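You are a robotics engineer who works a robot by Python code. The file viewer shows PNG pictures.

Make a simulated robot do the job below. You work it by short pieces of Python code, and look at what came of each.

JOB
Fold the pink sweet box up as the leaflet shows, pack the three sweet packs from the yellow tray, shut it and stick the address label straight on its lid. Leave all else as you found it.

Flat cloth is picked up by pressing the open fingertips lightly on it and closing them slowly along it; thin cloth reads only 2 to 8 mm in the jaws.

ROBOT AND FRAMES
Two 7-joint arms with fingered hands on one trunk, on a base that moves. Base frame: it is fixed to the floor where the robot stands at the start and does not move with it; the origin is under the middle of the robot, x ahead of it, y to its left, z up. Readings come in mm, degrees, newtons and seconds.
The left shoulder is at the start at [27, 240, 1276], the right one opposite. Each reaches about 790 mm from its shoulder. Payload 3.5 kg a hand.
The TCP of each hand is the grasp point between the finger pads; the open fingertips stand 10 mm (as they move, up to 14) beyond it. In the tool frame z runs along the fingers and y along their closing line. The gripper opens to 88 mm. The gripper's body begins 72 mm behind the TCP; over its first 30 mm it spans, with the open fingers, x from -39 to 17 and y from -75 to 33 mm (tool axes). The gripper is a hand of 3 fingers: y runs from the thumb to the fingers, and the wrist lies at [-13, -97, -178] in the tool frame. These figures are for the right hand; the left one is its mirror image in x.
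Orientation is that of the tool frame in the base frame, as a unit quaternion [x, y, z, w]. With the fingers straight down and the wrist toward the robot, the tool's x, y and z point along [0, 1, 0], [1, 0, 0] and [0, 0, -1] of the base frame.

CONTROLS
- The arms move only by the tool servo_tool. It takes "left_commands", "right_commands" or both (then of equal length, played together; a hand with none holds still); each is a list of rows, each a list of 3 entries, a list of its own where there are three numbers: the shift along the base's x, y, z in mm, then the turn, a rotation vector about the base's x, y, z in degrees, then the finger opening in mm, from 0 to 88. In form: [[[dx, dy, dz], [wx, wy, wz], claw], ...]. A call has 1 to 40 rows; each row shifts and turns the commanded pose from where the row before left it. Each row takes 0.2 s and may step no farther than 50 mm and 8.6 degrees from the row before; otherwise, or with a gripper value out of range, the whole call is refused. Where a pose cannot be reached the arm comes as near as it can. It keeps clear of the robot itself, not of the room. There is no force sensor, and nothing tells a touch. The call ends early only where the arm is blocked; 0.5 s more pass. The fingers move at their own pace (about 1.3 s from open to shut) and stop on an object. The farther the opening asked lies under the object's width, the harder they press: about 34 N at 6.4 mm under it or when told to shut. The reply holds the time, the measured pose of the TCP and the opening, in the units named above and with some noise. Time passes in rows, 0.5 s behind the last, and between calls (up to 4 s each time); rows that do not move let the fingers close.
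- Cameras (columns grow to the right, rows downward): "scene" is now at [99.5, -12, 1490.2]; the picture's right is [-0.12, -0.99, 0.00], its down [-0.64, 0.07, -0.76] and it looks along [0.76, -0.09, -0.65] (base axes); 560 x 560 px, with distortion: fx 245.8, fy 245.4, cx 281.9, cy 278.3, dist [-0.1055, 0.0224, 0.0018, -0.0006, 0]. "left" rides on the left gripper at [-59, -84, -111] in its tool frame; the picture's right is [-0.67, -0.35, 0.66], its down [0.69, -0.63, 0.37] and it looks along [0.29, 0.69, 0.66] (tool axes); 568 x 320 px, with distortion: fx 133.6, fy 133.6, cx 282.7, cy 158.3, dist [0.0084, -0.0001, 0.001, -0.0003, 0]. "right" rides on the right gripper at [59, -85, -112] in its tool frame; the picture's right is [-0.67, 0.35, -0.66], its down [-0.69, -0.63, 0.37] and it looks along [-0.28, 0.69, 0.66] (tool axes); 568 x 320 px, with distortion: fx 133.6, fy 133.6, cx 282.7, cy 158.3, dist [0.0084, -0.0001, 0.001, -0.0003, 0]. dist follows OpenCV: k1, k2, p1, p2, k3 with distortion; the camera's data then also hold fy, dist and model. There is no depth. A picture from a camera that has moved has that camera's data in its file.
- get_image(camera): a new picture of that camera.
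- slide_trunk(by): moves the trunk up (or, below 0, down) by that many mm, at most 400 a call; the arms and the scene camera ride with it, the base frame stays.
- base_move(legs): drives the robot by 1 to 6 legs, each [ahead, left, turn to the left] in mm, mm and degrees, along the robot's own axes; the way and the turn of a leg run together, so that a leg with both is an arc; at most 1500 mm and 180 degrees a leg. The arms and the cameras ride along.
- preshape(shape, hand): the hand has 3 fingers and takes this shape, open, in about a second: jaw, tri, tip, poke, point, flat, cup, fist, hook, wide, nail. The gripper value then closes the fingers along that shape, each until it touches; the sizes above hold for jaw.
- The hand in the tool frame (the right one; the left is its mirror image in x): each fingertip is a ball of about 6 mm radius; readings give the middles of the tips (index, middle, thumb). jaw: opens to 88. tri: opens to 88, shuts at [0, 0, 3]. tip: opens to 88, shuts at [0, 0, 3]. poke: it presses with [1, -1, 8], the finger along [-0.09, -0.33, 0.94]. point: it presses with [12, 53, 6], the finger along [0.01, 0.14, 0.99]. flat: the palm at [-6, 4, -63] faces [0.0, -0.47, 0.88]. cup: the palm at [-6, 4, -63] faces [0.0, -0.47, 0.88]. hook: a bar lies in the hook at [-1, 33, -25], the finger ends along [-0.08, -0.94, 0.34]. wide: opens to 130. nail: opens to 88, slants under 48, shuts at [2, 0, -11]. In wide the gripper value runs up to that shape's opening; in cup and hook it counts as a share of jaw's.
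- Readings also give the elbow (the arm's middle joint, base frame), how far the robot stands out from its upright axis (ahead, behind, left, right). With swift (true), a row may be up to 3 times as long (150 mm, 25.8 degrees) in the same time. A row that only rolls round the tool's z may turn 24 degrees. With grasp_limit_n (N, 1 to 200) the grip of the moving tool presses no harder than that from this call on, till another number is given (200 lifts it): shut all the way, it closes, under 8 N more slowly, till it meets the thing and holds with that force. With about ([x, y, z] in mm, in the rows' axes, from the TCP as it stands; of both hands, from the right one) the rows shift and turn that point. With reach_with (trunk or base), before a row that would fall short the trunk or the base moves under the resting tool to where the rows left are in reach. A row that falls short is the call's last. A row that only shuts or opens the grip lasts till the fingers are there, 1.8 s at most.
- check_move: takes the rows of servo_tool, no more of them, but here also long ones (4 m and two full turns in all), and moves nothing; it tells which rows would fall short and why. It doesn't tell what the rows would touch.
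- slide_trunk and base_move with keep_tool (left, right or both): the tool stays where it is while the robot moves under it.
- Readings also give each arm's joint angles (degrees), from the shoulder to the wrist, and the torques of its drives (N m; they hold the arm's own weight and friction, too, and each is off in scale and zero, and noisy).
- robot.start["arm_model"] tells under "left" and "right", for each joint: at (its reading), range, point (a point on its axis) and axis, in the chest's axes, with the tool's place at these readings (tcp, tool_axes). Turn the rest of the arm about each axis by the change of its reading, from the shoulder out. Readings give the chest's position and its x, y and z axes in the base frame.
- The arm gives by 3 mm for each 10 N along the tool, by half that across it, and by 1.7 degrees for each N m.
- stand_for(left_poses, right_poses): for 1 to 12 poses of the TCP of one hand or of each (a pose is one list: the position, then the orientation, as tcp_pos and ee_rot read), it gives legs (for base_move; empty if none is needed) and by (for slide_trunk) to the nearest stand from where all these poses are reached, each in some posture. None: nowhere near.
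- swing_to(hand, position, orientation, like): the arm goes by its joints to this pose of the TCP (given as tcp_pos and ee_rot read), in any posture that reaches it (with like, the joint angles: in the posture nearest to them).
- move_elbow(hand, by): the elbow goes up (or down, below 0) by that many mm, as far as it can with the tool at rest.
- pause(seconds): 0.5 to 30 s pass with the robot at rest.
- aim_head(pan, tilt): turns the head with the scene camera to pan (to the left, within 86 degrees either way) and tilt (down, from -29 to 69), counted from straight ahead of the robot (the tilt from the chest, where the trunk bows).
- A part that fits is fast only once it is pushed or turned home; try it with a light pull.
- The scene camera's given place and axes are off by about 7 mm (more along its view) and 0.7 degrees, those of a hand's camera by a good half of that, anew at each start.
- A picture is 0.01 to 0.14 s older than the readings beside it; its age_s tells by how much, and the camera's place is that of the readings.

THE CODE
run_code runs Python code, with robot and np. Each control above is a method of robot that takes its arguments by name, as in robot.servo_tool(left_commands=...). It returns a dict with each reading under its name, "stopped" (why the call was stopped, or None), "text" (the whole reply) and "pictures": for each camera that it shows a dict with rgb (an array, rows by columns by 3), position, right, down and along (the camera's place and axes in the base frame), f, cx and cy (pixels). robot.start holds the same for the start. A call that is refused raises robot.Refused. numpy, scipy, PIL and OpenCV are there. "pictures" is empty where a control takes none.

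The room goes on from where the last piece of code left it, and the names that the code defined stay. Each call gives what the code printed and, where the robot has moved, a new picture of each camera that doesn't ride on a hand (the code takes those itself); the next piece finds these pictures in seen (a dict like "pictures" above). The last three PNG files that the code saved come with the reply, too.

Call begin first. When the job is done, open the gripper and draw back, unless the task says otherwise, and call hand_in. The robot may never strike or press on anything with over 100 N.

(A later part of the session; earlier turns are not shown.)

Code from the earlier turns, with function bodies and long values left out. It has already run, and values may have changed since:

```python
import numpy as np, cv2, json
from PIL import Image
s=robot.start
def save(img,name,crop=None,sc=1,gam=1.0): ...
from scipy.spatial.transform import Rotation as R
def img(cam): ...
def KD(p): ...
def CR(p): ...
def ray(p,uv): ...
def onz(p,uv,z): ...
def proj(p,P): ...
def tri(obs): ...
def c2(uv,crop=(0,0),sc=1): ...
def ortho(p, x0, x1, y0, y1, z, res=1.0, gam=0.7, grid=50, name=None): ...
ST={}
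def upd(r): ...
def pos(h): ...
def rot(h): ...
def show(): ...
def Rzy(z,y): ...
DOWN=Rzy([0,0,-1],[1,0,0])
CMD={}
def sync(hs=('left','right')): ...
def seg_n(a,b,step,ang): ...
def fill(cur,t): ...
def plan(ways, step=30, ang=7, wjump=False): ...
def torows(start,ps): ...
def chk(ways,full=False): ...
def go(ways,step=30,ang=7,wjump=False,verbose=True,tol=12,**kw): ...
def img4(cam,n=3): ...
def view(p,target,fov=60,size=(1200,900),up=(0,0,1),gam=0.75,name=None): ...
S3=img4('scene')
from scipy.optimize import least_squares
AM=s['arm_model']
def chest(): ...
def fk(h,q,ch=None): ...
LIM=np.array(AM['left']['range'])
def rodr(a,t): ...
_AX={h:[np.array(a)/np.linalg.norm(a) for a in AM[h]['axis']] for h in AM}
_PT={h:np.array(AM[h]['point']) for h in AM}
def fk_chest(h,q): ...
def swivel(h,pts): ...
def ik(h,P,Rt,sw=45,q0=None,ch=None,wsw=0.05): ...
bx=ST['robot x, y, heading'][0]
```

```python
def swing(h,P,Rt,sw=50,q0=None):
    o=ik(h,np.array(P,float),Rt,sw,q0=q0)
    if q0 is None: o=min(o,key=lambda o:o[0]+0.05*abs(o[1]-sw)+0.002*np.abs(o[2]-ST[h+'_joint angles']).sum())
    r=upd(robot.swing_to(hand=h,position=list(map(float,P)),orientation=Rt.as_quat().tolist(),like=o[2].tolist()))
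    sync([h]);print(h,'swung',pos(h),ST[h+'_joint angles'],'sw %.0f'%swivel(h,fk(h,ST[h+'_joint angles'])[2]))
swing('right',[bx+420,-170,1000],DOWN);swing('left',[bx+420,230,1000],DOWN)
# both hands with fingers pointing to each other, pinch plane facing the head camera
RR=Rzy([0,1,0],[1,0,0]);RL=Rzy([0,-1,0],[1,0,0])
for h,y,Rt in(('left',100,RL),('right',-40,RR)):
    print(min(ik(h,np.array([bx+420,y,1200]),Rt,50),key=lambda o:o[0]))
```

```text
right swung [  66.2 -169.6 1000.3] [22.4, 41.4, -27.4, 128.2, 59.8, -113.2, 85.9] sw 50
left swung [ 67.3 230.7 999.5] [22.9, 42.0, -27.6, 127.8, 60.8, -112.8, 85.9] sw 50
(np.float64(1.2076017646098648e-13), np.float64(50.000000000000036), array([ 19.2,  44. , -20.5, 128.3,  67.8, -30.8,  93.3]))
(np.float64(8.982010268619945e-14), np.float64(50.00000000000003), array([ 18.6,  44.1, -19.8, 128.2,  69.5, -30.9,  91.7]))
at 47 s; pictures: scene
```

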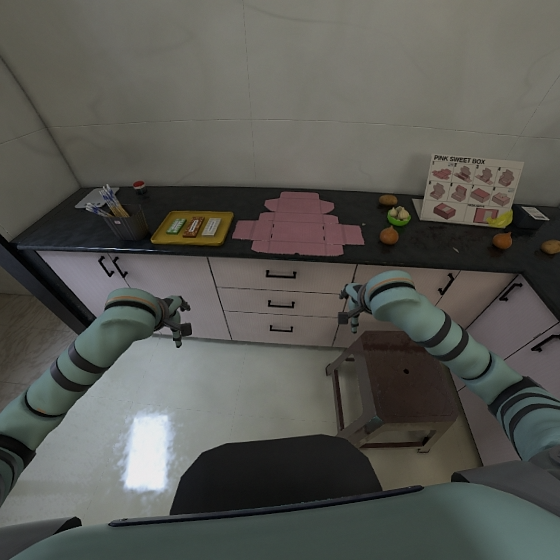

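```python
def planeview(p,O,ax,ay,xr,yr,res=0.4,gam=0.7,grid=20,title=''):
    # picture right = ax, picture up = ay
    W=int((xr[1]-xr[0])/res);H=int((yr[1]-yr[0])/res)
    A,B=np.meshgrid(xr[0]+(np.arange(W)+.5)*res,yr[1]-(np.arange(H)+.5)*res)
    P=(np.array(O)+A[...,None]*np.array(ax)+B[...,None]*np.array(ay)).reshape(-1,3)
    Pc=(P-p['position'])@CR(p).T
    K,D=KD(p)
    zz=np.maximum(Pc[:,2],1e-3);x=Pc[:,0]/zz;y=Pc[:,1]/zz;r2=x*x+y*y
    k=1+D[0]*r2+D[1]*r2**2+D[4]*r2**3
    u=K[0,0]*(x*k+2*D[2]*x*y+D[3]*(r2+2*x*x))+K[0,2];v=K[1,1]*(y*k+D[2]*(r2+2*y*y)+2*D[3]*x*y)+K[1,2]
    bad=(Pc[:,2]<1)|(r2>9);u[bad]=-10;v[bad]=-10
    im=cv2.remap(p['rgb'],u.reshape(H,W).astype(np.float32),v.reshape(H,W).astype(np.float32),cv2.INTER_CUBIC)
    im=(255*(im/255.)**gam).astype(np.uint8)
    if grid:
        ov=im.copy();tx=[]
        for g in np.arange(np.ceil(xr[0]/grid)*grid,xr[1],grid):
            c=int((g-xr[0])/res);cv2.line(ov,(c,0),(c,H),(0,255,255),1);tx.append((str(int(g)),(c+2,12)))
        for g in np.arange(np.ceil(yr[0]/grid)*grid,yr[1],grid):
            r_=int((yr[1]-g)/res);cv2.line(ov,(0,r_),(W,r_),(0,255,255),1);tx.append((str(int(g)),(2,r_-2)))
        im=cv2.addWeighted(im,0.8,ov,0.2,0)
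        for t,o in tx: cv2.putText(im,t,o,0,0.35,(255,255,0),1)
    if title: cv2.putText(im,title,(40,H-10),0,0.7,(255,0,0),2)
    return im
def shape(sh,h):
    r=upd(robot.preshape(shape=sh,hand=h));CMD[h][2]=130 if sh=='wide' else 88
def grip(h,w,**kw):
    r=upd(robot.servo_tool(**{h+'_commands':[[[0,0,0],[0,0,0],w]]},**kw));CMD[h][2]=w
Rv=Rzy([0,1,0],[0.58,0,0.81])
swing('right',[bx+370,60,1300],Rv,50)
robot.aim_head(pan=0,tilt=35)
tiles=[]
for sh,w in(('jaw',88),('jaw',30),('jaw',0),('nail',48),('nail',20),('nail',0),('poke',0),('point',0),('flat',88),('tip',0),('hook',88),('wide',130)):
    if ST['right_shape']!=sh: shape(sh,'right')
    grip('right',w)
    p=img4('scene',2);M=rot('right').as_matrix()
    tiles.append(planeview(p,pos('right'),-M[:,2],M[:,1],(-30,190),(-130,110),0.45,title=f'{sh} {w}'))
    print(sh,w,ST['right_width'],ST['right_fingertips'])
Image.fromarray(np.vstack([np.hstack(tiles[0:3]),np.hstack(tiles[3:6])])).save('a.png')
Image.fromarray(np.vstack([np.hstack(tiles[6:9]),np.hstack(tiles[9:12])])).save('b.png')
```

```text
right swung [  17.4   60.6 1300.3] [34.3, 34.1, -34.7, 127.8, -0.1, -4.2, 99.6] sw 47
jaw 88 87.7 [[5.0, 49.3, 1.8], [-8.5, 50.7, 2.1], [0.0, -49.3, 0.5]]
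jaw 30 29.4 [[5.4, 20.1, 3.0], [-9.9, 21.1, 3.1], [0.9, -19.9, 1.6]]
jaw 0 0.2 [[4.8, -0.5, 2.1], [-11.0, 0.3, 2.4], [-2.7, 3.5, -1.6]]
nail 48 48.6 [[0.1, 29.2, -9.8], [-7.1, -2.8, -39.2], [-0.4, -30.0, -11.7]]
nail 20 20.8 [[2.2, 15.5, -11.1], [-7.1, -2.6, -39.9], [0.8, -17.6, -12.0]]
nail 0 0.4 [[3.9, 3.7, -9.8], [-7.5, -3.5, -38.8], [1.9, -6.1, -10.1]]
poke 0 0.4 [[1.9, -0.3, 2.0], [-7.5, -3.7, -39.4], [6.6, -2.3, -34.0]]
point 0 0.4 [[12.0, 52.8, -0.2], [-8.5, -6.3, -47.9], [15.1, 26.0, -23.3]]
flat 88 0.0 [[8.9, 80.9, -20.5], [-9.0, 89.1, -15.7], [34.2, 47.0, -39.2]]
tip 0 0.1 [[1.3, 3.1, 2.9], [-8.0, -2.9, -38.6], [-0.4, -7.3, 3.1]]
hook 88 39.8 [[6.8, 28.6, -14.3], [-9.1, 31.4, -9.1], [41.4, 40.9, -35.9]]
wide 130 129.5 [[5.0, 70.5, -12.3], [-9.7, 70.9, -11.5], [0.2, -71.1, -13.4]]
at 74 s; pictures: scene, a.png, b.png
```

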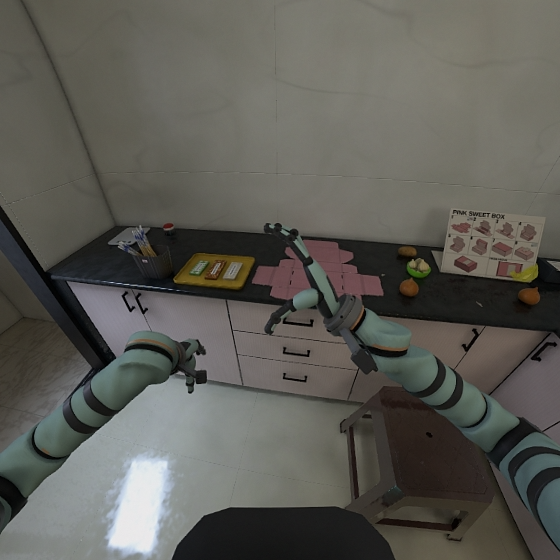

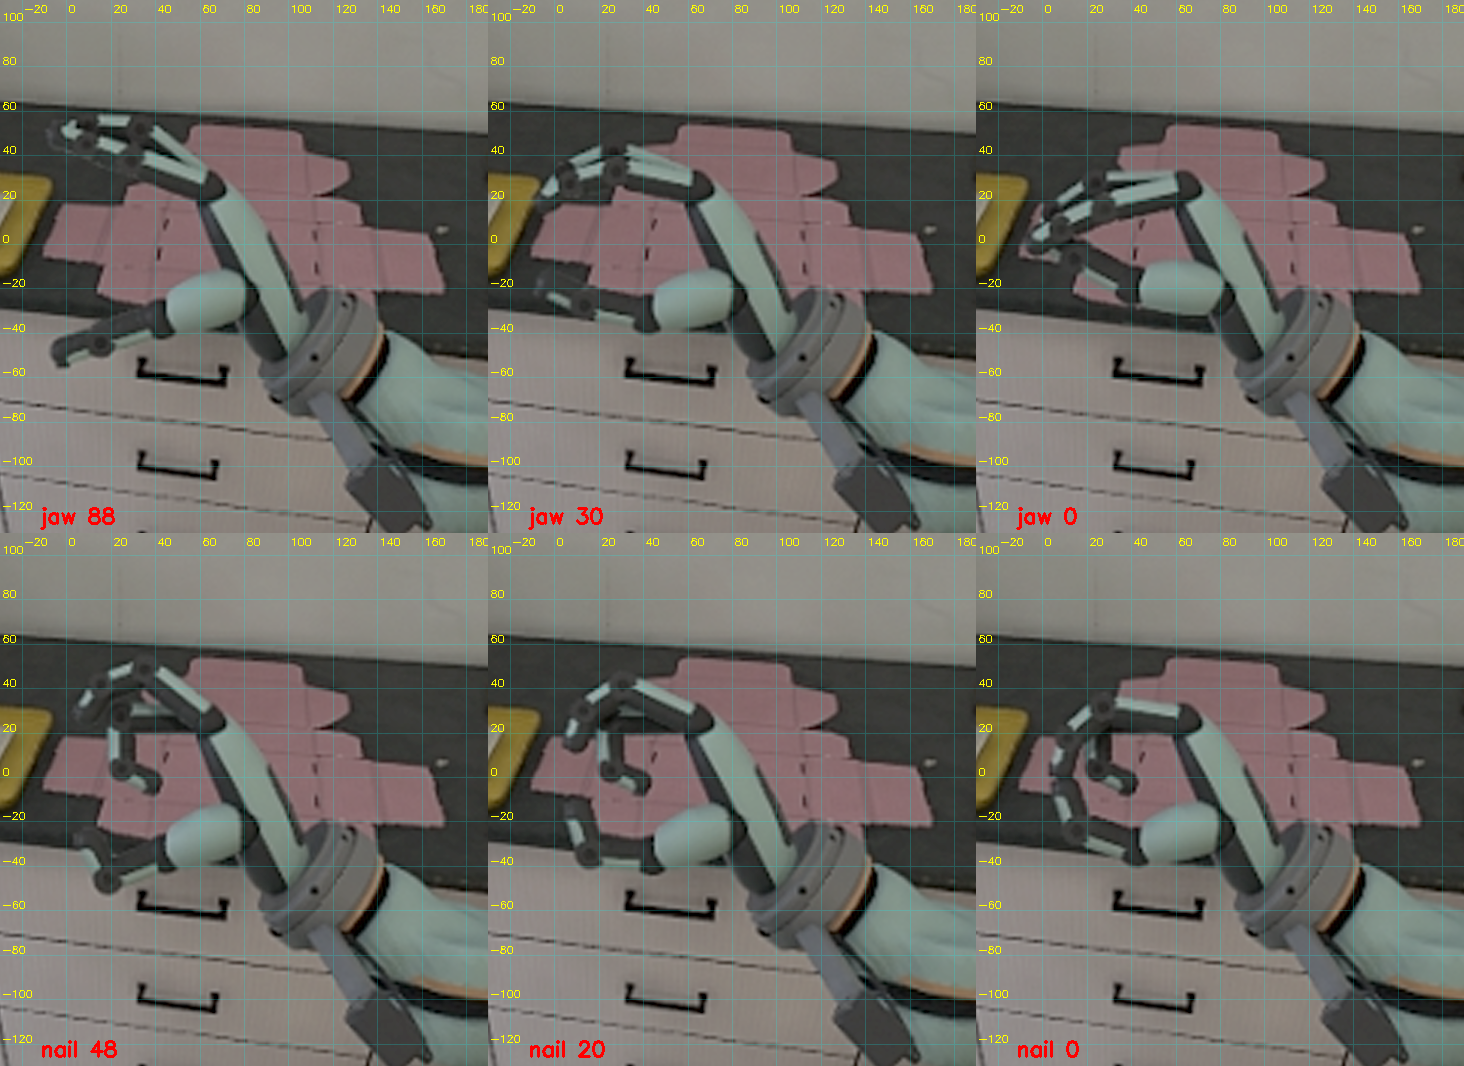

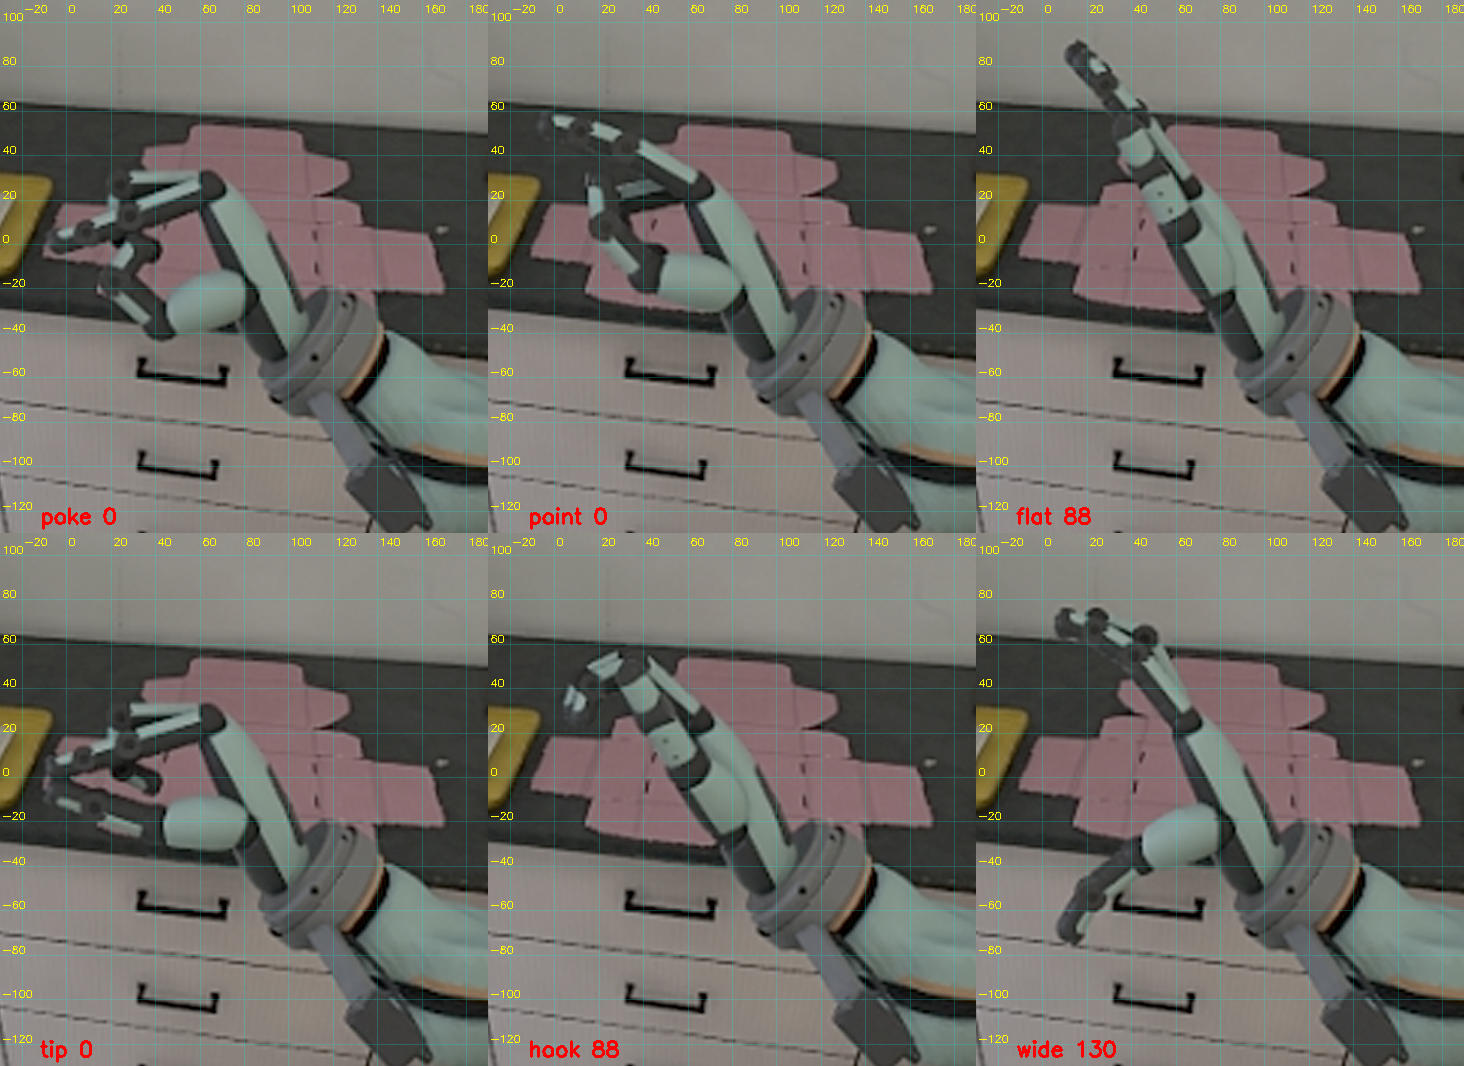

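```python
shape('jaw','right')
swing('right',[bx+400,-230,1060],DOWN,50);go({'left':([bx+400,290,1060],)})
TH=-7.5;RC=R.from_euler('z',TH,degrees=True)
def W(u,v,z): return RC.apply([u,v,z])
def C(P): return RC.inv().apply(P)
def base_to(u,v,hd,**kw):
    x,y,h0=ST['robot x, y, heading'];T=W(u,v,0)
    d=R.from_euler('z',-h0,degrees=True).apply(T-[x,y,0])
    legs=[[d[0],d[1],0]]
    dh=hd+TH-h0
    if abs(dh)>0.3: legs.append([0,0,dh])
    r=upd(robot.base_move(legs=legs,**kw));sync()
    x,y,h0=ST['robot x, y, heading'];print('base',C([x,y,0]),h0-TH)
base_to(-350,20,0)
base_to(130,15,0)
robot.aim_head(pan=-3,tilt=50)
S4=img4('scene');save(S4['rgb'],'a.png',None,2,0.7)
def top(p,ur=(450,1050),vr=(-400,300),z=842,res=0.6,name='b.png',grid=50,gam=0.7):
    im=planeview(p,[0,0,z],W(0,-1,0),W(1,0,0),(-vr[1],-vr[0]),ur,res,gam,grid)
    if name: Image.fromarray(im).save(name)
    return im
top(S4);show()
```

```text
right swung [  46.9 -230.5 1059.2] [19.1, 51.4, -12.3, 135.2, 77.1, -117.3, 84.8] sw 54
TEXT: ["left joints allow a turn about the tool's z of: [150.0, -40.0]"]
left at [  45.9  289.4 1060.6] err [-0.9 -0.6  0.6] rot err 0.3 w 87.7
base [-345.3   19.9    0. ] 0.20000000000000018
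base [122.9  14.2   0. ] 0.20000000000000018
left [ 555.2  204.8 1060.9] y [0.99, -0.13, -0.0] z [-0.0, -0.0, -1.0] w 87.7 jaw q [20.2, 54.6, -14.4, 135.9, 77.8, -115.3, 86.6] elb [319.3, 449.3, 1120.1]
right [ 489.9 -311.  1058.2] y [0.99, -0.13, -0.0] z [0.0, 0.0, -1.0] w 79.4 jaw q [19.0, 51.7, -12.2, 135.7, 77.6, -117.5, 85.2] elb [193.5, -480.1, 1107.2]
t 83.4 base [123.7, -2.0, -7.3] chest [112.5, 1.0, 1278.8]
at 85 s; pictures: scene, a.png, b.png
```

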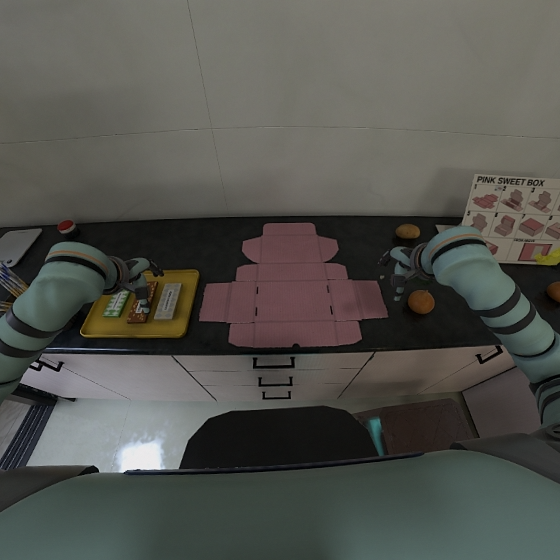

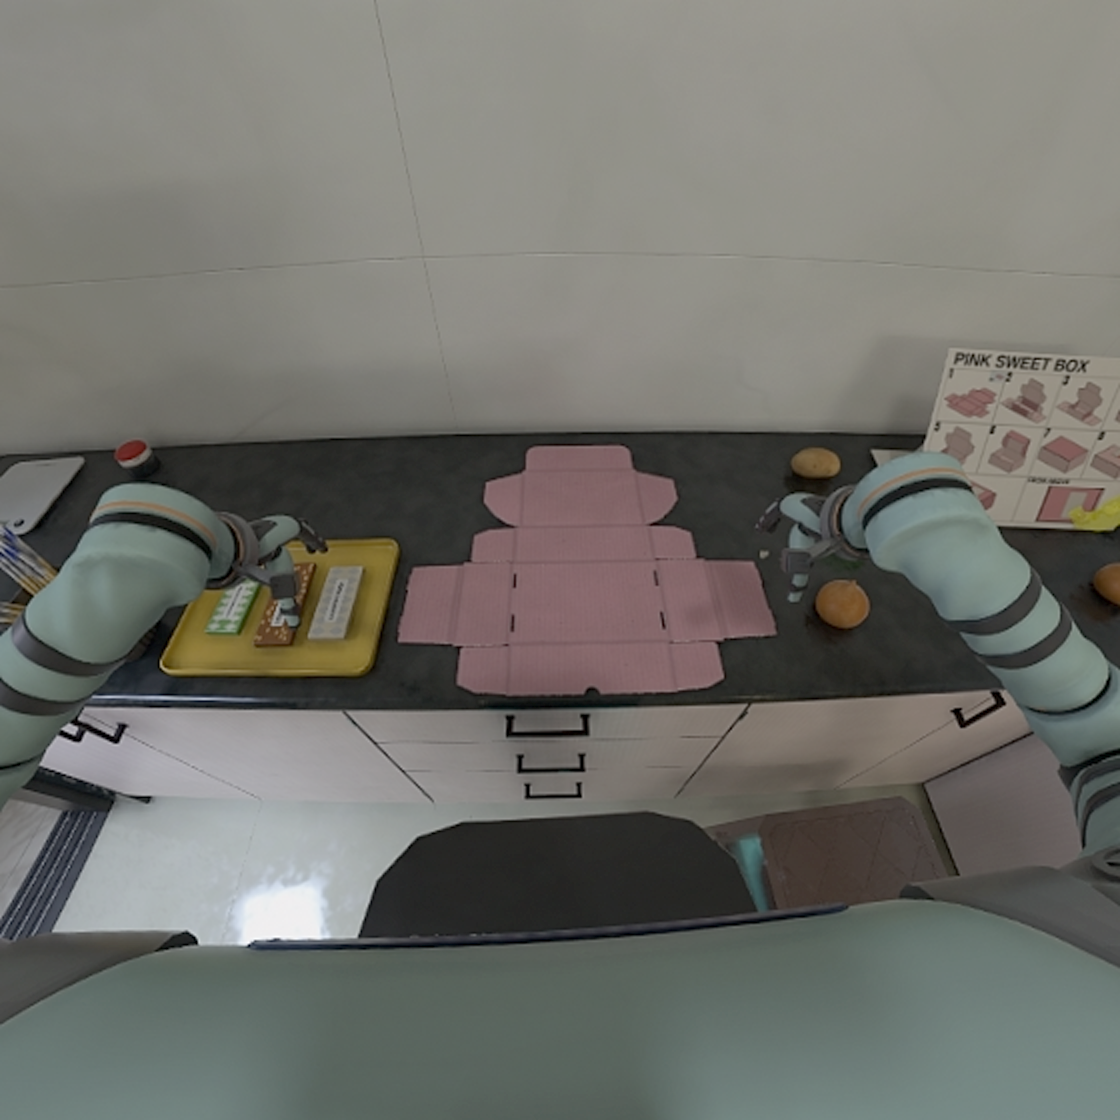

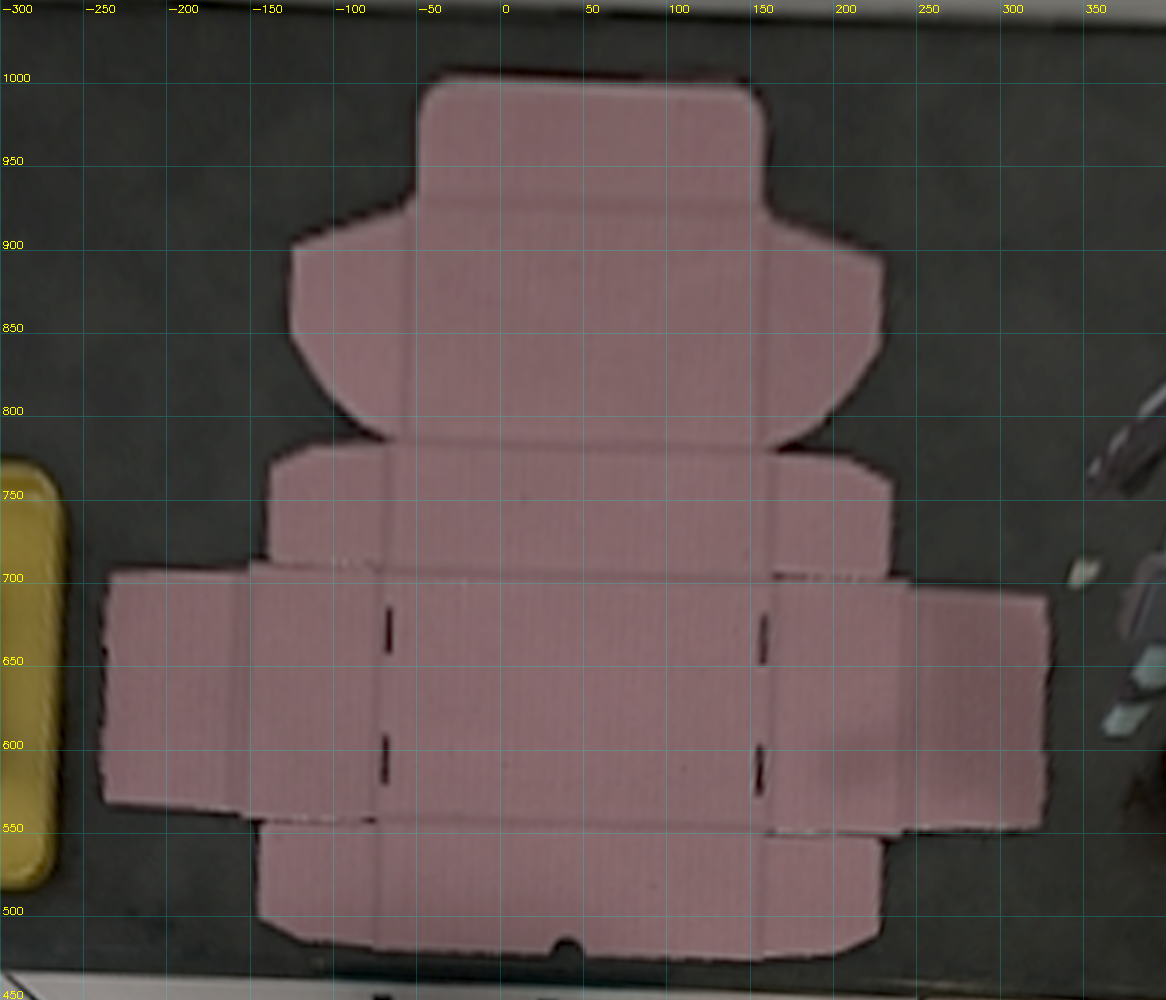

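```python
TH=-8.5;RC=R.from_euler('z',TH,degrees=True)
def O(z,y): return RC*Rzy(z,y)
DN=O([0,0,-1],[1,0,0])
def G(l=None,r=None,**kw):
    d={}
    if l is not None: d['left']=tuple([None if l[0] is None else W(*l[0])]+list(l[1:]))
    if r is not None: d['right']=tuple([None if r[0] is None else W(*r[0])]+list(r[1:]))
    d.update(kw);return d
_go=go
def go(ways,step=30,ang=7,wjump=False,verbose=True,tol=12,**kw):
    if isinstance(ways,dict): ways=[ways]
    pl=plan(ways,step,ang,wjump);n=len(next(iter(pl.values())))
    for i in range(0,n,40):
        args={h+'_commands':torows(CMD[h],pl[h][i:i+40]) for h in pl}
        r=upd(robot.servo_tool(**args,**kw)); globals()['LAST']=r
        for h in pl: CMD[h]=list(pl[h][i:i+40][-1])
        extra=[l for l in r['text'].split('\n') if not any(l.startswith(k) for k in('time','left_','right_','trunk travel','robot x','stands','chest','head pan')) and 'joints allow' not in l]
        if extra: print('TEXT:',extra)
        bad=[h for h in pl if np.linalg.norm(pos(h)-CMD[h][0])>tol or np.degrees((rot(h)*CMD[h][1].inv()).magnitude())>5]
        if r.get('stopped') or bad or any('short' in e for e in extra):
            for h in pl: print('FAIL',h,'at',C(pos(h)),'err',C(pos(h)-CMD[h][0]),'rot err %.1f'%np.degrees((rot(h)*CMD[h][1].inv()).magnitude()))
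            sync(pl.keys()); raise RuntimeError('move failed')
    if verbose:
        for h in pl: print(h,'at',C(pos(h)),'err',C(pos(h)-CMD[h][0]),'rot err %.1f'%np.degrees((rot(h)*CMD[h][1].inv()).magnitude()),'w',ST[h+'_width'],'sw %.0f'%swivel(h,fk(h,ST[h+'_joint angles'])[2]),'q',np.round(ST[h+'_joint angles']).astype(int).tolist())
    return True
CAL=[]
go(G(l=([600,150,930],DN,88),r=([600,-220,930],DN,88)))
a=img4('left');b=img4('right');CAL+=[('left',a,pos('left'),rot('left')),('right',b,pos('right'),rot('right'))]
save(a['rgb'],'a.png',None,2,0.7);save(b['rgb'],'b.png',None,2,0.7)
Image.fromarray(np.hstack([top(a,name=None,res=0.8),top(b,name=None,res=0.8)])).save('c.png')
```

```text
left at [598.4 148.4 928.8] err [-1.6 -1.6 -1.2] rot err 0.2 w 87.7 sw 46 q [31, 29, -40, 106, 43, -98, 81]
right at [ 599.4 -219.9  932.1] err [-0.6  0.1  2.1] rot err 0.1 w 79.4 sw 48 q [18, 39, -24, 110, 48, -90, 65]
at 91 s; pictures: scene, a.png, b.png, c.png
```

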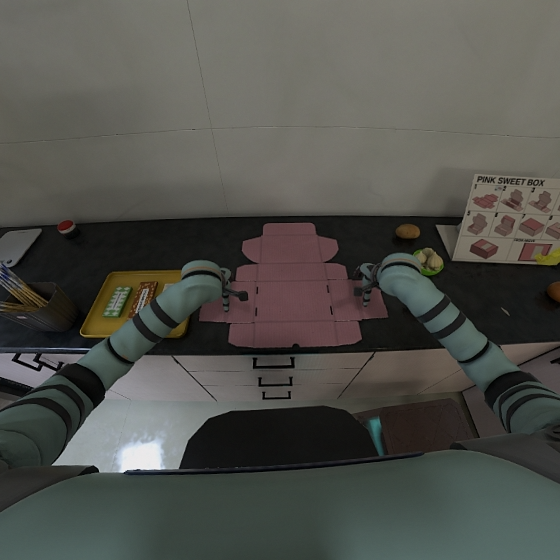

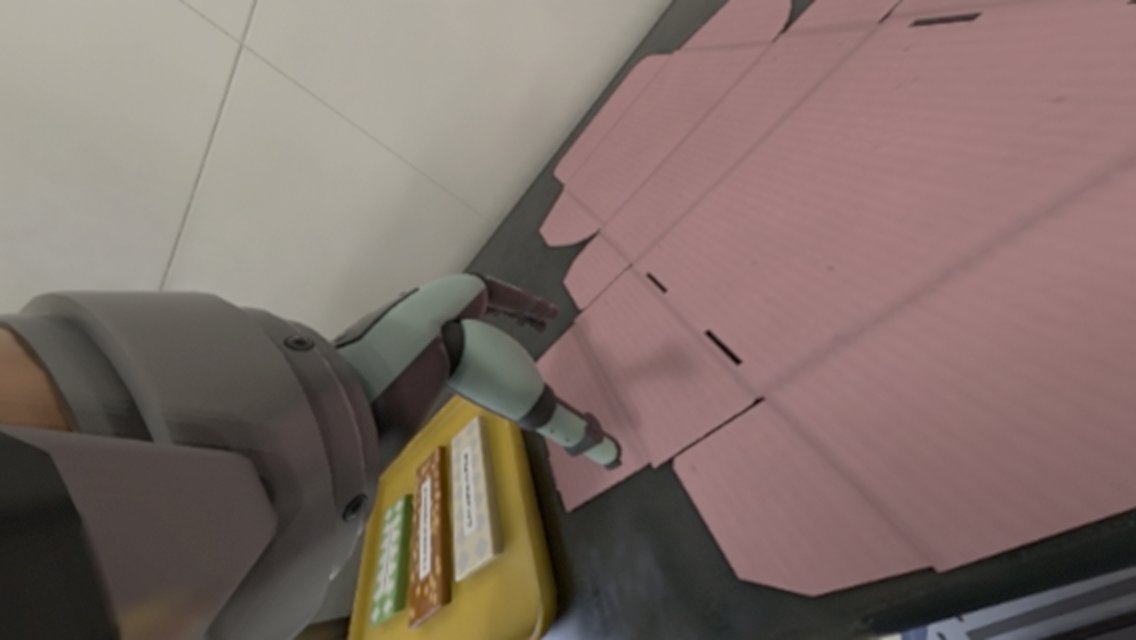

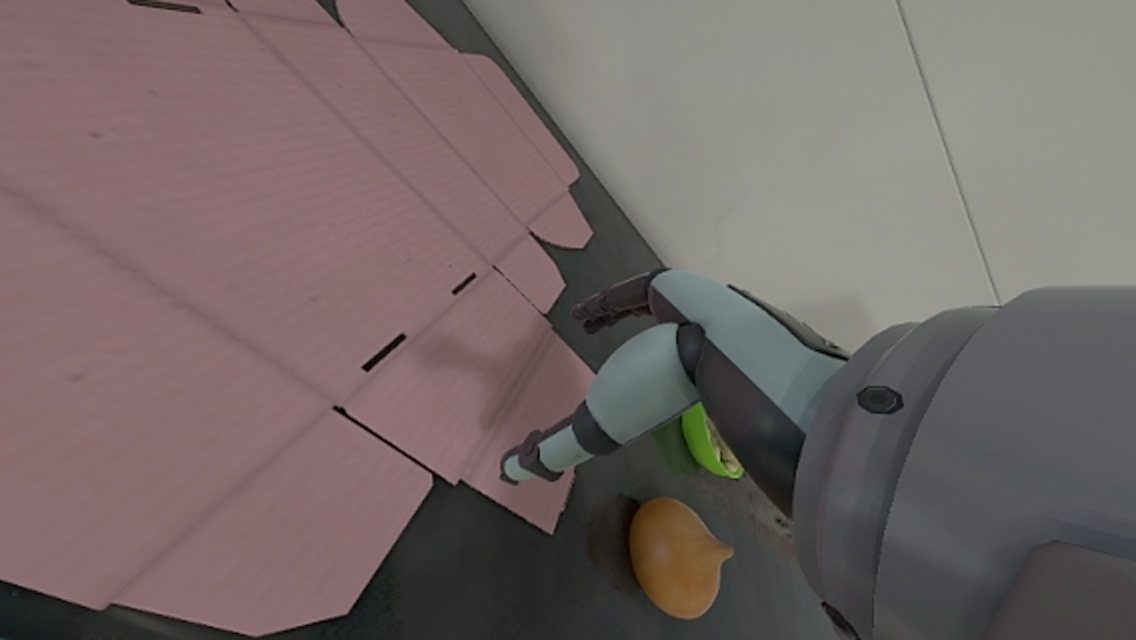

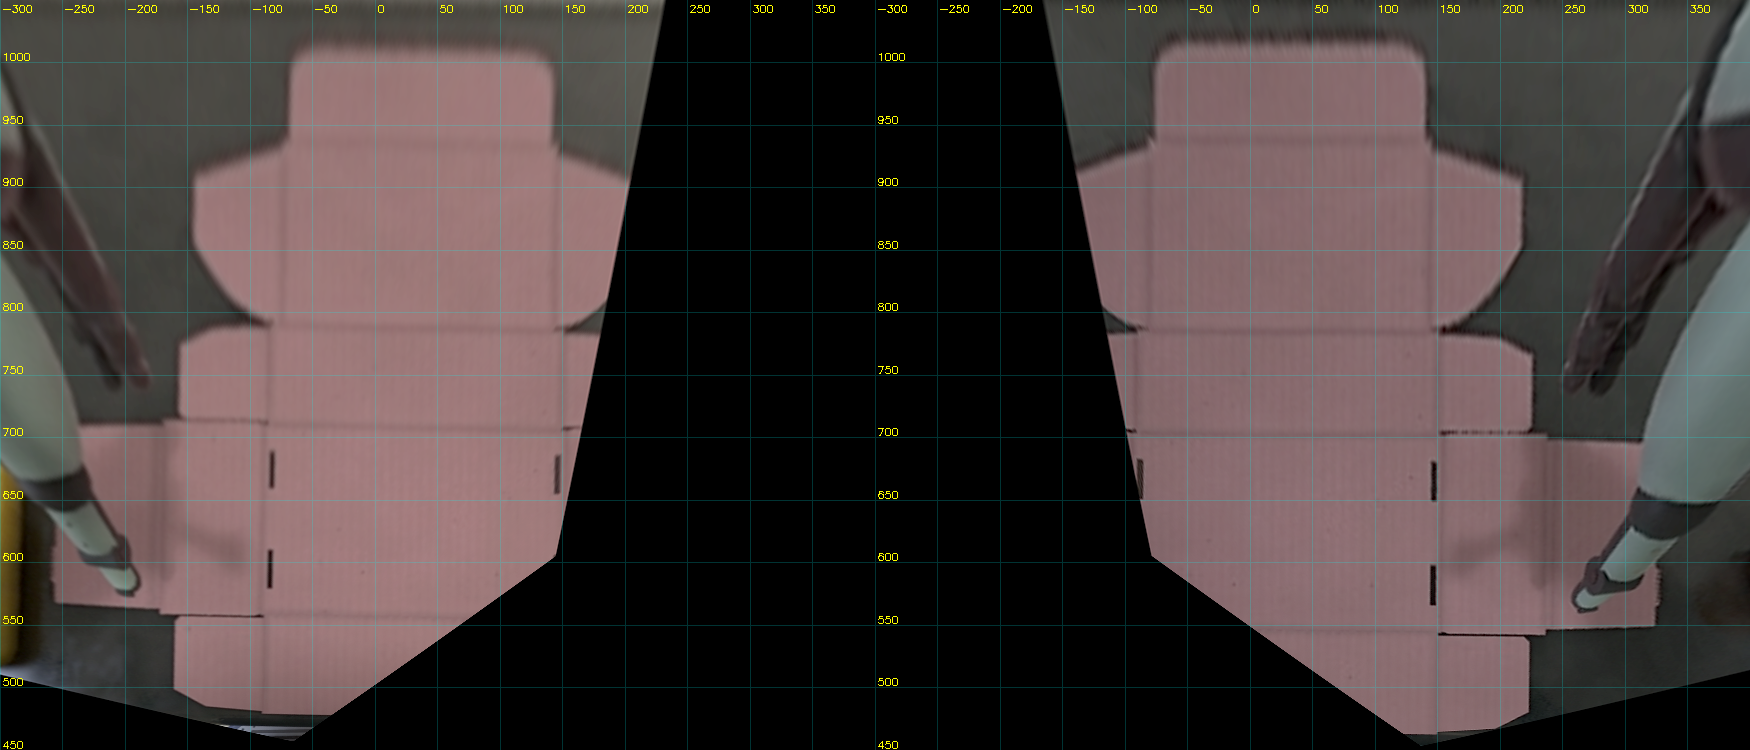

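```python
print(ST['right_fingertips'],ST['left_fingertips'])
def tips(h): return np.array([C(pos(h)+rot(h).apply(t)) for t in ST[h+'_fingertips']])
go(G(r=([620,-60,900],DN,20),l=([600,200,960],)))
print(ST['right_fingertips'])
go(G(r=([620,-60,864],DN,20)))
for z in np.arange(862,840,-1.5):
    go(G(r=([620,-60,z],)),verbose=False)
    e=pos('right')[2]-z
    print(z,'%.1f'%e,tips('right')[:,2],ST['right_fingertips'],ST['right_joint torques'][:4])
    if z==862: e0=e
    if e-e0>2.0: break
go(G(r=([620,-60,900],)))
```

```text
[[4.4, 48.7, 2.6], [-8.6, 50.4, 4.0], [1.0, -49.6, 1.6]] [[-5.6, 49.0, 2.7], [8.9, 49.6, 3.5], [-0.3, -49.0, 1.3]]
left at [600.3 199.5 959.6] err [ 0.3 -0.5 -0.4] rot err 0.2 w 87.7 sw 49 q [29, 36, -34, 111, 50, -100, 78]
right at [618.9 -60.7 903.2] err [-1.1 -0.7  3.2] rot err 0.1 w 19.3 sw 33 q [29, 16, -36, 96, 32, -96, 75]
[[4.6, 16.5, 2.7], [-8.7, 16.2, 2.8], [0.3, -17.0, 3.4]]
right at [617.5 -59.9 865.8] err [-2.5  0.1  1.8] rot err 0.1 w 19.0 sw 36 q [28, 17, -40, 90, 28, -88, 76]
862.0 0.9 [860.2 860.1 859.5] [[4.6, 16.5, 2.7], [-8.7, 16.2, 2.8], [0.3, -17.0, 3.4]] [10.74, 0.3, 3.01, 4.1]
860.5 2.2 [860.  859.9 859.3] [[4.6, 16.5, 2.7], [-8.7, 16.2, 2.8], [0.3, -17.0, 3.4]] [10.21, -0.26, 2.64, 3.07]
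859.0 3.5 [859.8 859.7 859.1] [[4.6, 16.5, 2.7], [-8.7, 16.2, 2.8], [0.3, -17.0, 3.4]] [7.45, 0.86, 2.1, 1.81]
right at [618.9 -60.3 901.8] err [-1.1 -0.3  1.8] rot err 0.1 w 19.1 sw 33 q [29, 16, -36, 96, 32, -96, 76]
at 98 s; pictures: scene
```

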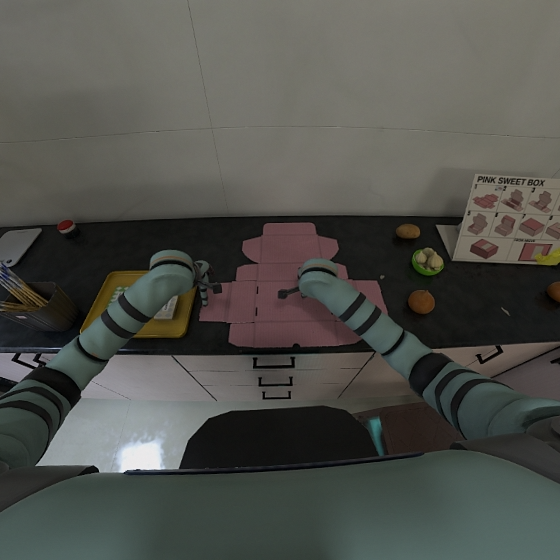

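```python
def Ro(yaw=0,pit=0,roll=0):
    # from DN: roll about u, pitch (positive = fingers point forward), then yaw
    return RC*R.from_euler('z',yaw,degrees=True)*R.from_euler('y',-pit,degrees=True)*R.from_euler('x',roll,degrees=True)*Rzy([0,0,-1],[1,0,0])
CAL=[]
def snap(cam):
    p=img4(cam,2);p['cam']=cam;return p
for (u,v,z,yaw,pit,roll) in[(620,-100,960,0,0,0),(600,-200,1000,20,0,0),(640,-120,1020,40,-10,0),(560,-220,930,30,10,0),(680,-160,1000,-10,-10,0),(600,-250,1080,10,0,20)]:
    go(G(r=([u,v,z],Ro(yaw,pit,roll)),l=([560,300,1050],DN)),verbose=False);CAL.append(snap('right'))
go(G(r=([560,-320,1050],DN)),verbose=False)
for (u,v,z,yaw,pit,roll) in[(620,40,960,0,0,0),(600,140,1000,-20,0,0),(640,60,1020,-40,-10,0),(560,160,930,-30,10,0),(680,100,1000,10,-10,0),(600,190,1080,-10,0,-20)]:
    go(G(l=([u,v,z],Ro(yaw,pit,roll))),verbose=False);CAL.append(snap('left'))
go(G(l=([560,320,1050],DN)),verbose=False)
for pan,tilt in((-3,50),(25,50),(-30,50),(-3,30),(-3,66)):
    robot.aim_head(pan=pan,tilt=tilt);CAL.append(snap('scene'))
robot.aim_head(pan=-3,tilt=52)
T=[top(p,z=853,name=None,res=1.6,grid=100) for p in CAL]
Image.fromarray(np.vstack([np.hstack(T[0:4]),np.hstack(T[4:8]),np.hstack(T[8:12]),np.hstack(T[12:16])])).save('a.png')
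```

```text
at 133 s; pictures: scene, a.png
```

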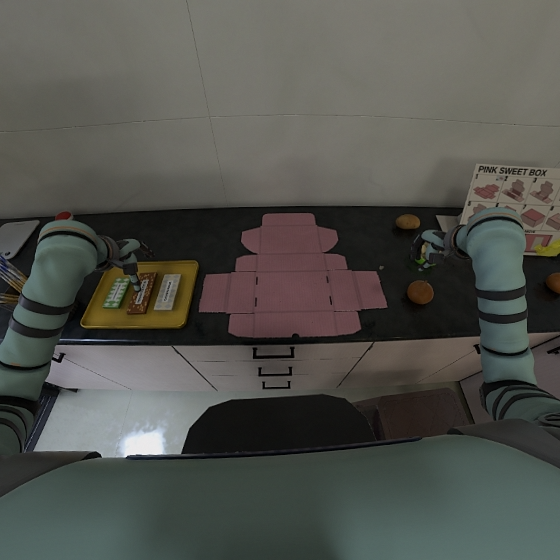

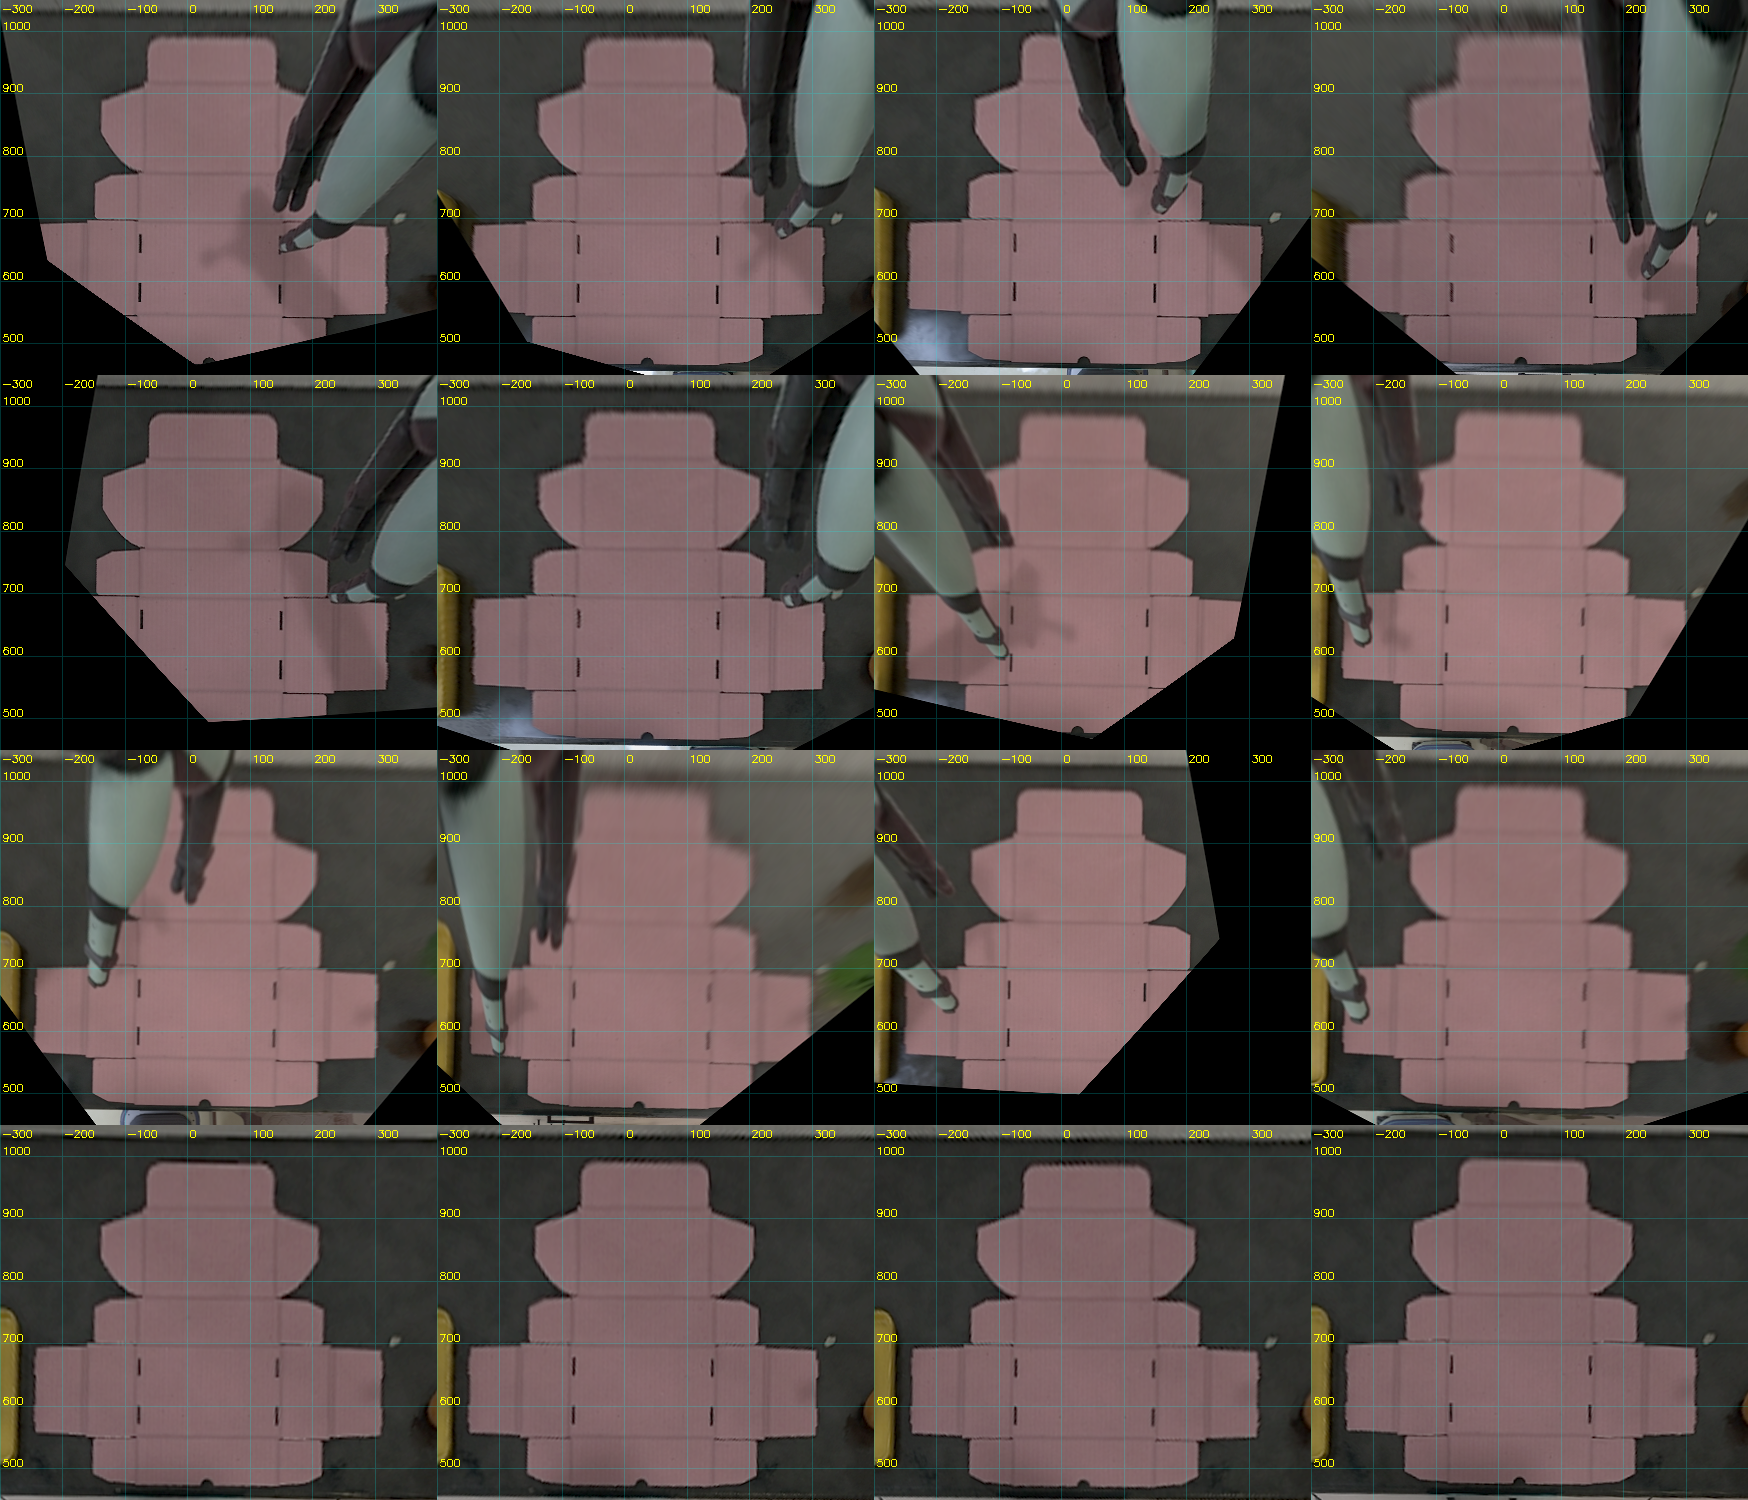

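```python
ur=(430,1050);vr=(-400,330)
def rect(p,z=853): 
    im=planeview(p,[0,0,z],W(0,-1,0),W(1,0,0),(-vr[1],-vr[0]),ur,1.0,1.0,0).astype(np.float32);return im
RT=[rect(p) for p in CAL]
def uv2px(u,v): return (vr[1]-v-.5,ur[1]-u-.5)
def px2uv(c,r): return (ur[1]-r-.5,vr[1]-c-.5)
LM=[(660,74),(580,74),(660,-148),(580,-148),(475,-36),(882,137),(882,-210),(775,70),(775,-145),(690,240),(690,-316),(552,240),(550,-316),(485,147),(485,-220),(545,147),(545,-222),(697,143),(697,-222),(985,55),(985,-132),(760,143),(760,-222)]
ref=RT[5][...,0];hw=16
OBS=[]
for i,im in enumerate(RT):
    g=im[...,0];n=0
    for j,(u,v) in enumerate(LM):
        c,r_=[int(round(t)) for t in uv2px(u,v)]
        t=cv2.GaussianBlur(ref,(0,0),1.2)[r_-hw:r_+hw+1,c-hw:c+hw+1];sr=20
        reg=cv2.GaussianBlur(g,(0,0),0.8)[r_-hw-sr:r_+hw+sr+1,c-hw-sr:c+hw+sr+1]
        m=cv2.matchTemplate(reg,t,cv2.TM_CCOEFF_NORMED);_,mx,_,loc=cv2.minMaxLoc(m)
        if mx<0.9 or min(loc)==0 or max(loc)==2*sr: continue
        x,y=loc;dx=(m[y,x-1]-m[y,x+1])/(2*(m[y,x-1]-2*m[y,x]+m[y,x+1]));dy=(m[y-1,x]-m[y+1,x])/(2*(m[y-1,x]-2*m[y,x]+m[y+1,x]))
        cc,rr=c+x+dx-sr,r_+y+dy-sr
        patch=im[int(rr)-hw:int(rr)+hw+1,int(cc)-hw:int(cc)+hw+1]
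        if (patch.sum(-1)==0).any() or ((patch[...,1]-patch[...,0])>12).mean()>0.02: continue
        uu,vv=px2uv(cc,rr);OBS.append((i,j,proj(CAL[i],W(uu,vv,853))[0]));n+=1
    print(i,n,end='; ')
def corr(p,x):
    q=dict(p);M=CR(p);q['position']=np.array(p['position'])+x[:3]@M
    M2=R.from_rotvec(np.radians(x[3:6])).as_matrix().T@M
    q['right'],q['down'],q['along']=M2;return q
cams=['scene','left','right']
def res(x,ret=False):
    cs=[corr(p,x[6*cams.index(p['cam']):][:6]) for p in CAL];P=x[18:].reshape(-1,3);out=[]
    for i,p in enumerate(cs):
        o=[k for k in OBS if k[0]==i]
        if o: out.append((proj(p,P[[k[1] for k in o]])-np.array([k[2] for k in o])).ravel())
    if ret: return out
    return np.r_[np.concatenate(out)/0.5,x[0:3]/7,x[3:6]/.7,x[6:9]/4,x[9:12]/.4,x[12:15]/4,x[15:18]/.4,(P[:,2]-853)/2]
x0=np.r_[np.zeros(18),np.array([W(u,v,853) for u,v in LM]).ravel()]
sol=least_squares(res,x0,loss='soft_l1')
np.set_printoptions(precision=2)
print();print(sol.x[:18].reshape(3,6));print([round(float(np.sqrt((o**2).mean())),2) for o in res(sol.x,True)])
print(np.c_[np.array(LM),C(sol.x[18:].reshape(-1,3))])
np.set_printoptions(precision=1)
CORR={c:sol.x[6*i:6*i+6] for i,c in enumerate(cams)}
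```

```text
0 6; 1 17; 2 15; 3 14; 4 10; 5 21; 6 12; 7 18; 8 16; 9 15; 10 14; 11 20; 12 20; 13 20; 14 21; 15 19; 16 19; 
[[  2.06   1.74 -11.07   0.07  -0.03   0.35]
 [  2.7   -3.03 -12.19  -0.12   0.02  -0.06]
 [ -0.28  -2.44   0.4   -0.17  -0.08   0.37]]
[0.42, 1.0, 0.23, 0.44, 0.47, 0.12, 0.49, 0.78, 0.44, 0.32, 0.39, 0.46, 0.1, 0.11, 0.15, 0.15, 0.12]
[[ 660.     74.    661.5    77.19  853.11]
 [ 580.     74.    581.35   77.67  853.51]
 [ 660.   -148.    660.71 -146.08  852.59]
 [ 580.   -148.    580.51 -145.96  852.98]
 [ 475.    -36.    476.21  -32.24  852.86]
 [ 882.    137.    883.76  138.79  853.6 ]
 [ 882.   -210.    882.63 -209.33  852.22]
 [ 775.     70.    778.51   72.51  852.56]
 [ 775.   -145.    776.79 -142.96  852.36]
 [ 690.    240.    692.27  243.64  853.87]
 [ 690.   -316.    684.14 -328.45  853.  ]
 [ 552.    240.    553.84  245.71  852.91]
 [ 550.   -316.    549.54 -313.57  853.34]
 [ 485.    147.    518.94   40.85  853.  ]
 [ 485.   -220.    485.8  -217.37  853.65]
 [ 545.    147.    547.29  152.6   853.27]
 [ 545.   -222.    546.04 -219.99  852.67]
 [ 697.    143.    700.16  147.56  853.84]
 [ 697.   -222.    697.73 -220.63  853.29]
 [ 985.     55.    986.69   55.76  853.6 ]
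 [ 985.   -132.    984.87 -131.79  853.58]
 [ 760.    143.    762.63  146.78  852.91]
 [ 760.   -222.    760.94 -221.25  851.99]]
at 133 s; pictures: none, as the robot has not moved
```

```python
def snap(cam,n=2):
    p=corr(img4(cam,n),CORR[cam]);p['cam']=cam;return p
CC=[corr(p,CORR[p['cam']]) for p in CAL]
T=[top(CC[i],ur=(450,1010),vr=(-335,265),z=853,name=None,res=0.45,grid=0).astype(float) for i in(1,2,5,7,8,11,12,13,14,15,16)]
med=np.median(T,0);med=np.clip((med-40)*1.6,0,255).astype(np.uint8)
for g in range(-250,340,50):
    c=int((g+265)/.45);cv2.line(med,(c,0),(c,12),(0,255,255));cv2.putText(med,str(-g),(c+2,24),0,0.4,(255,255,0))
for g in range(450,1010,50):
    r_=int((1010-g)/.45);cv2.line(med,(0,r_),(12,r_),(0,255,255));cv2.putText(med,str(g),(14,r_),0,0.4,(255,255,0))
Image.fromarray(med).save('a.png')
go(G(r=([600,-130,950],DN,60),l=([600,100,950],DN,60)))
def marktips(p,sc=3,crop=None,gam=0.7):
    im=cv2.resize(p['rgb'],None,fx=sc,fy=sc,interpolation=cv2.INTER_CUBIC);im=(255*(im/255.)**gam).astype(np.uint8)
    for h in('left','right'):
        for t in RC.apply(tips(h)):
            d=(t-p['position'])@p['along']
            if d<10: continue
            uv=(proj(p,t)[0]+.5)*sc-.5;cv2.circle(im,(int(uv[0]),int(uv[1])),int(6*p['f']/d*sc),(255,255,0),1)
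    if crop: im=im[crop[1]*sc:crop[3]*sc,crop[0]*sc:crop[2]*sc]
    return im
Image.fromarray(np.hstack([marktips(snap('left'),5,(220,120,340,260)),marktips(snap('right'),5,(230,120,350,260))])).save('b.png')
Image.fromarray(marktips(snap('scene'),8,(200,230,370,330))).save('c.png')
```

```text
left at [598.8 100.2 951.4] err [-1.2  0.2  1.4] rot err 0.3 w 59.8 sw 32 q [31, 16, -35, 104, 40, -108, 79]
right at [ 598.  -130.3  952. ] err [-2.  -0.3  2. ] rot err 0.2 w 60.7 sw 22 q [20, 15, -19, 111, 38, -108, 63]
at 135 s; pictures: scene, a.png, b.png, c.png
```

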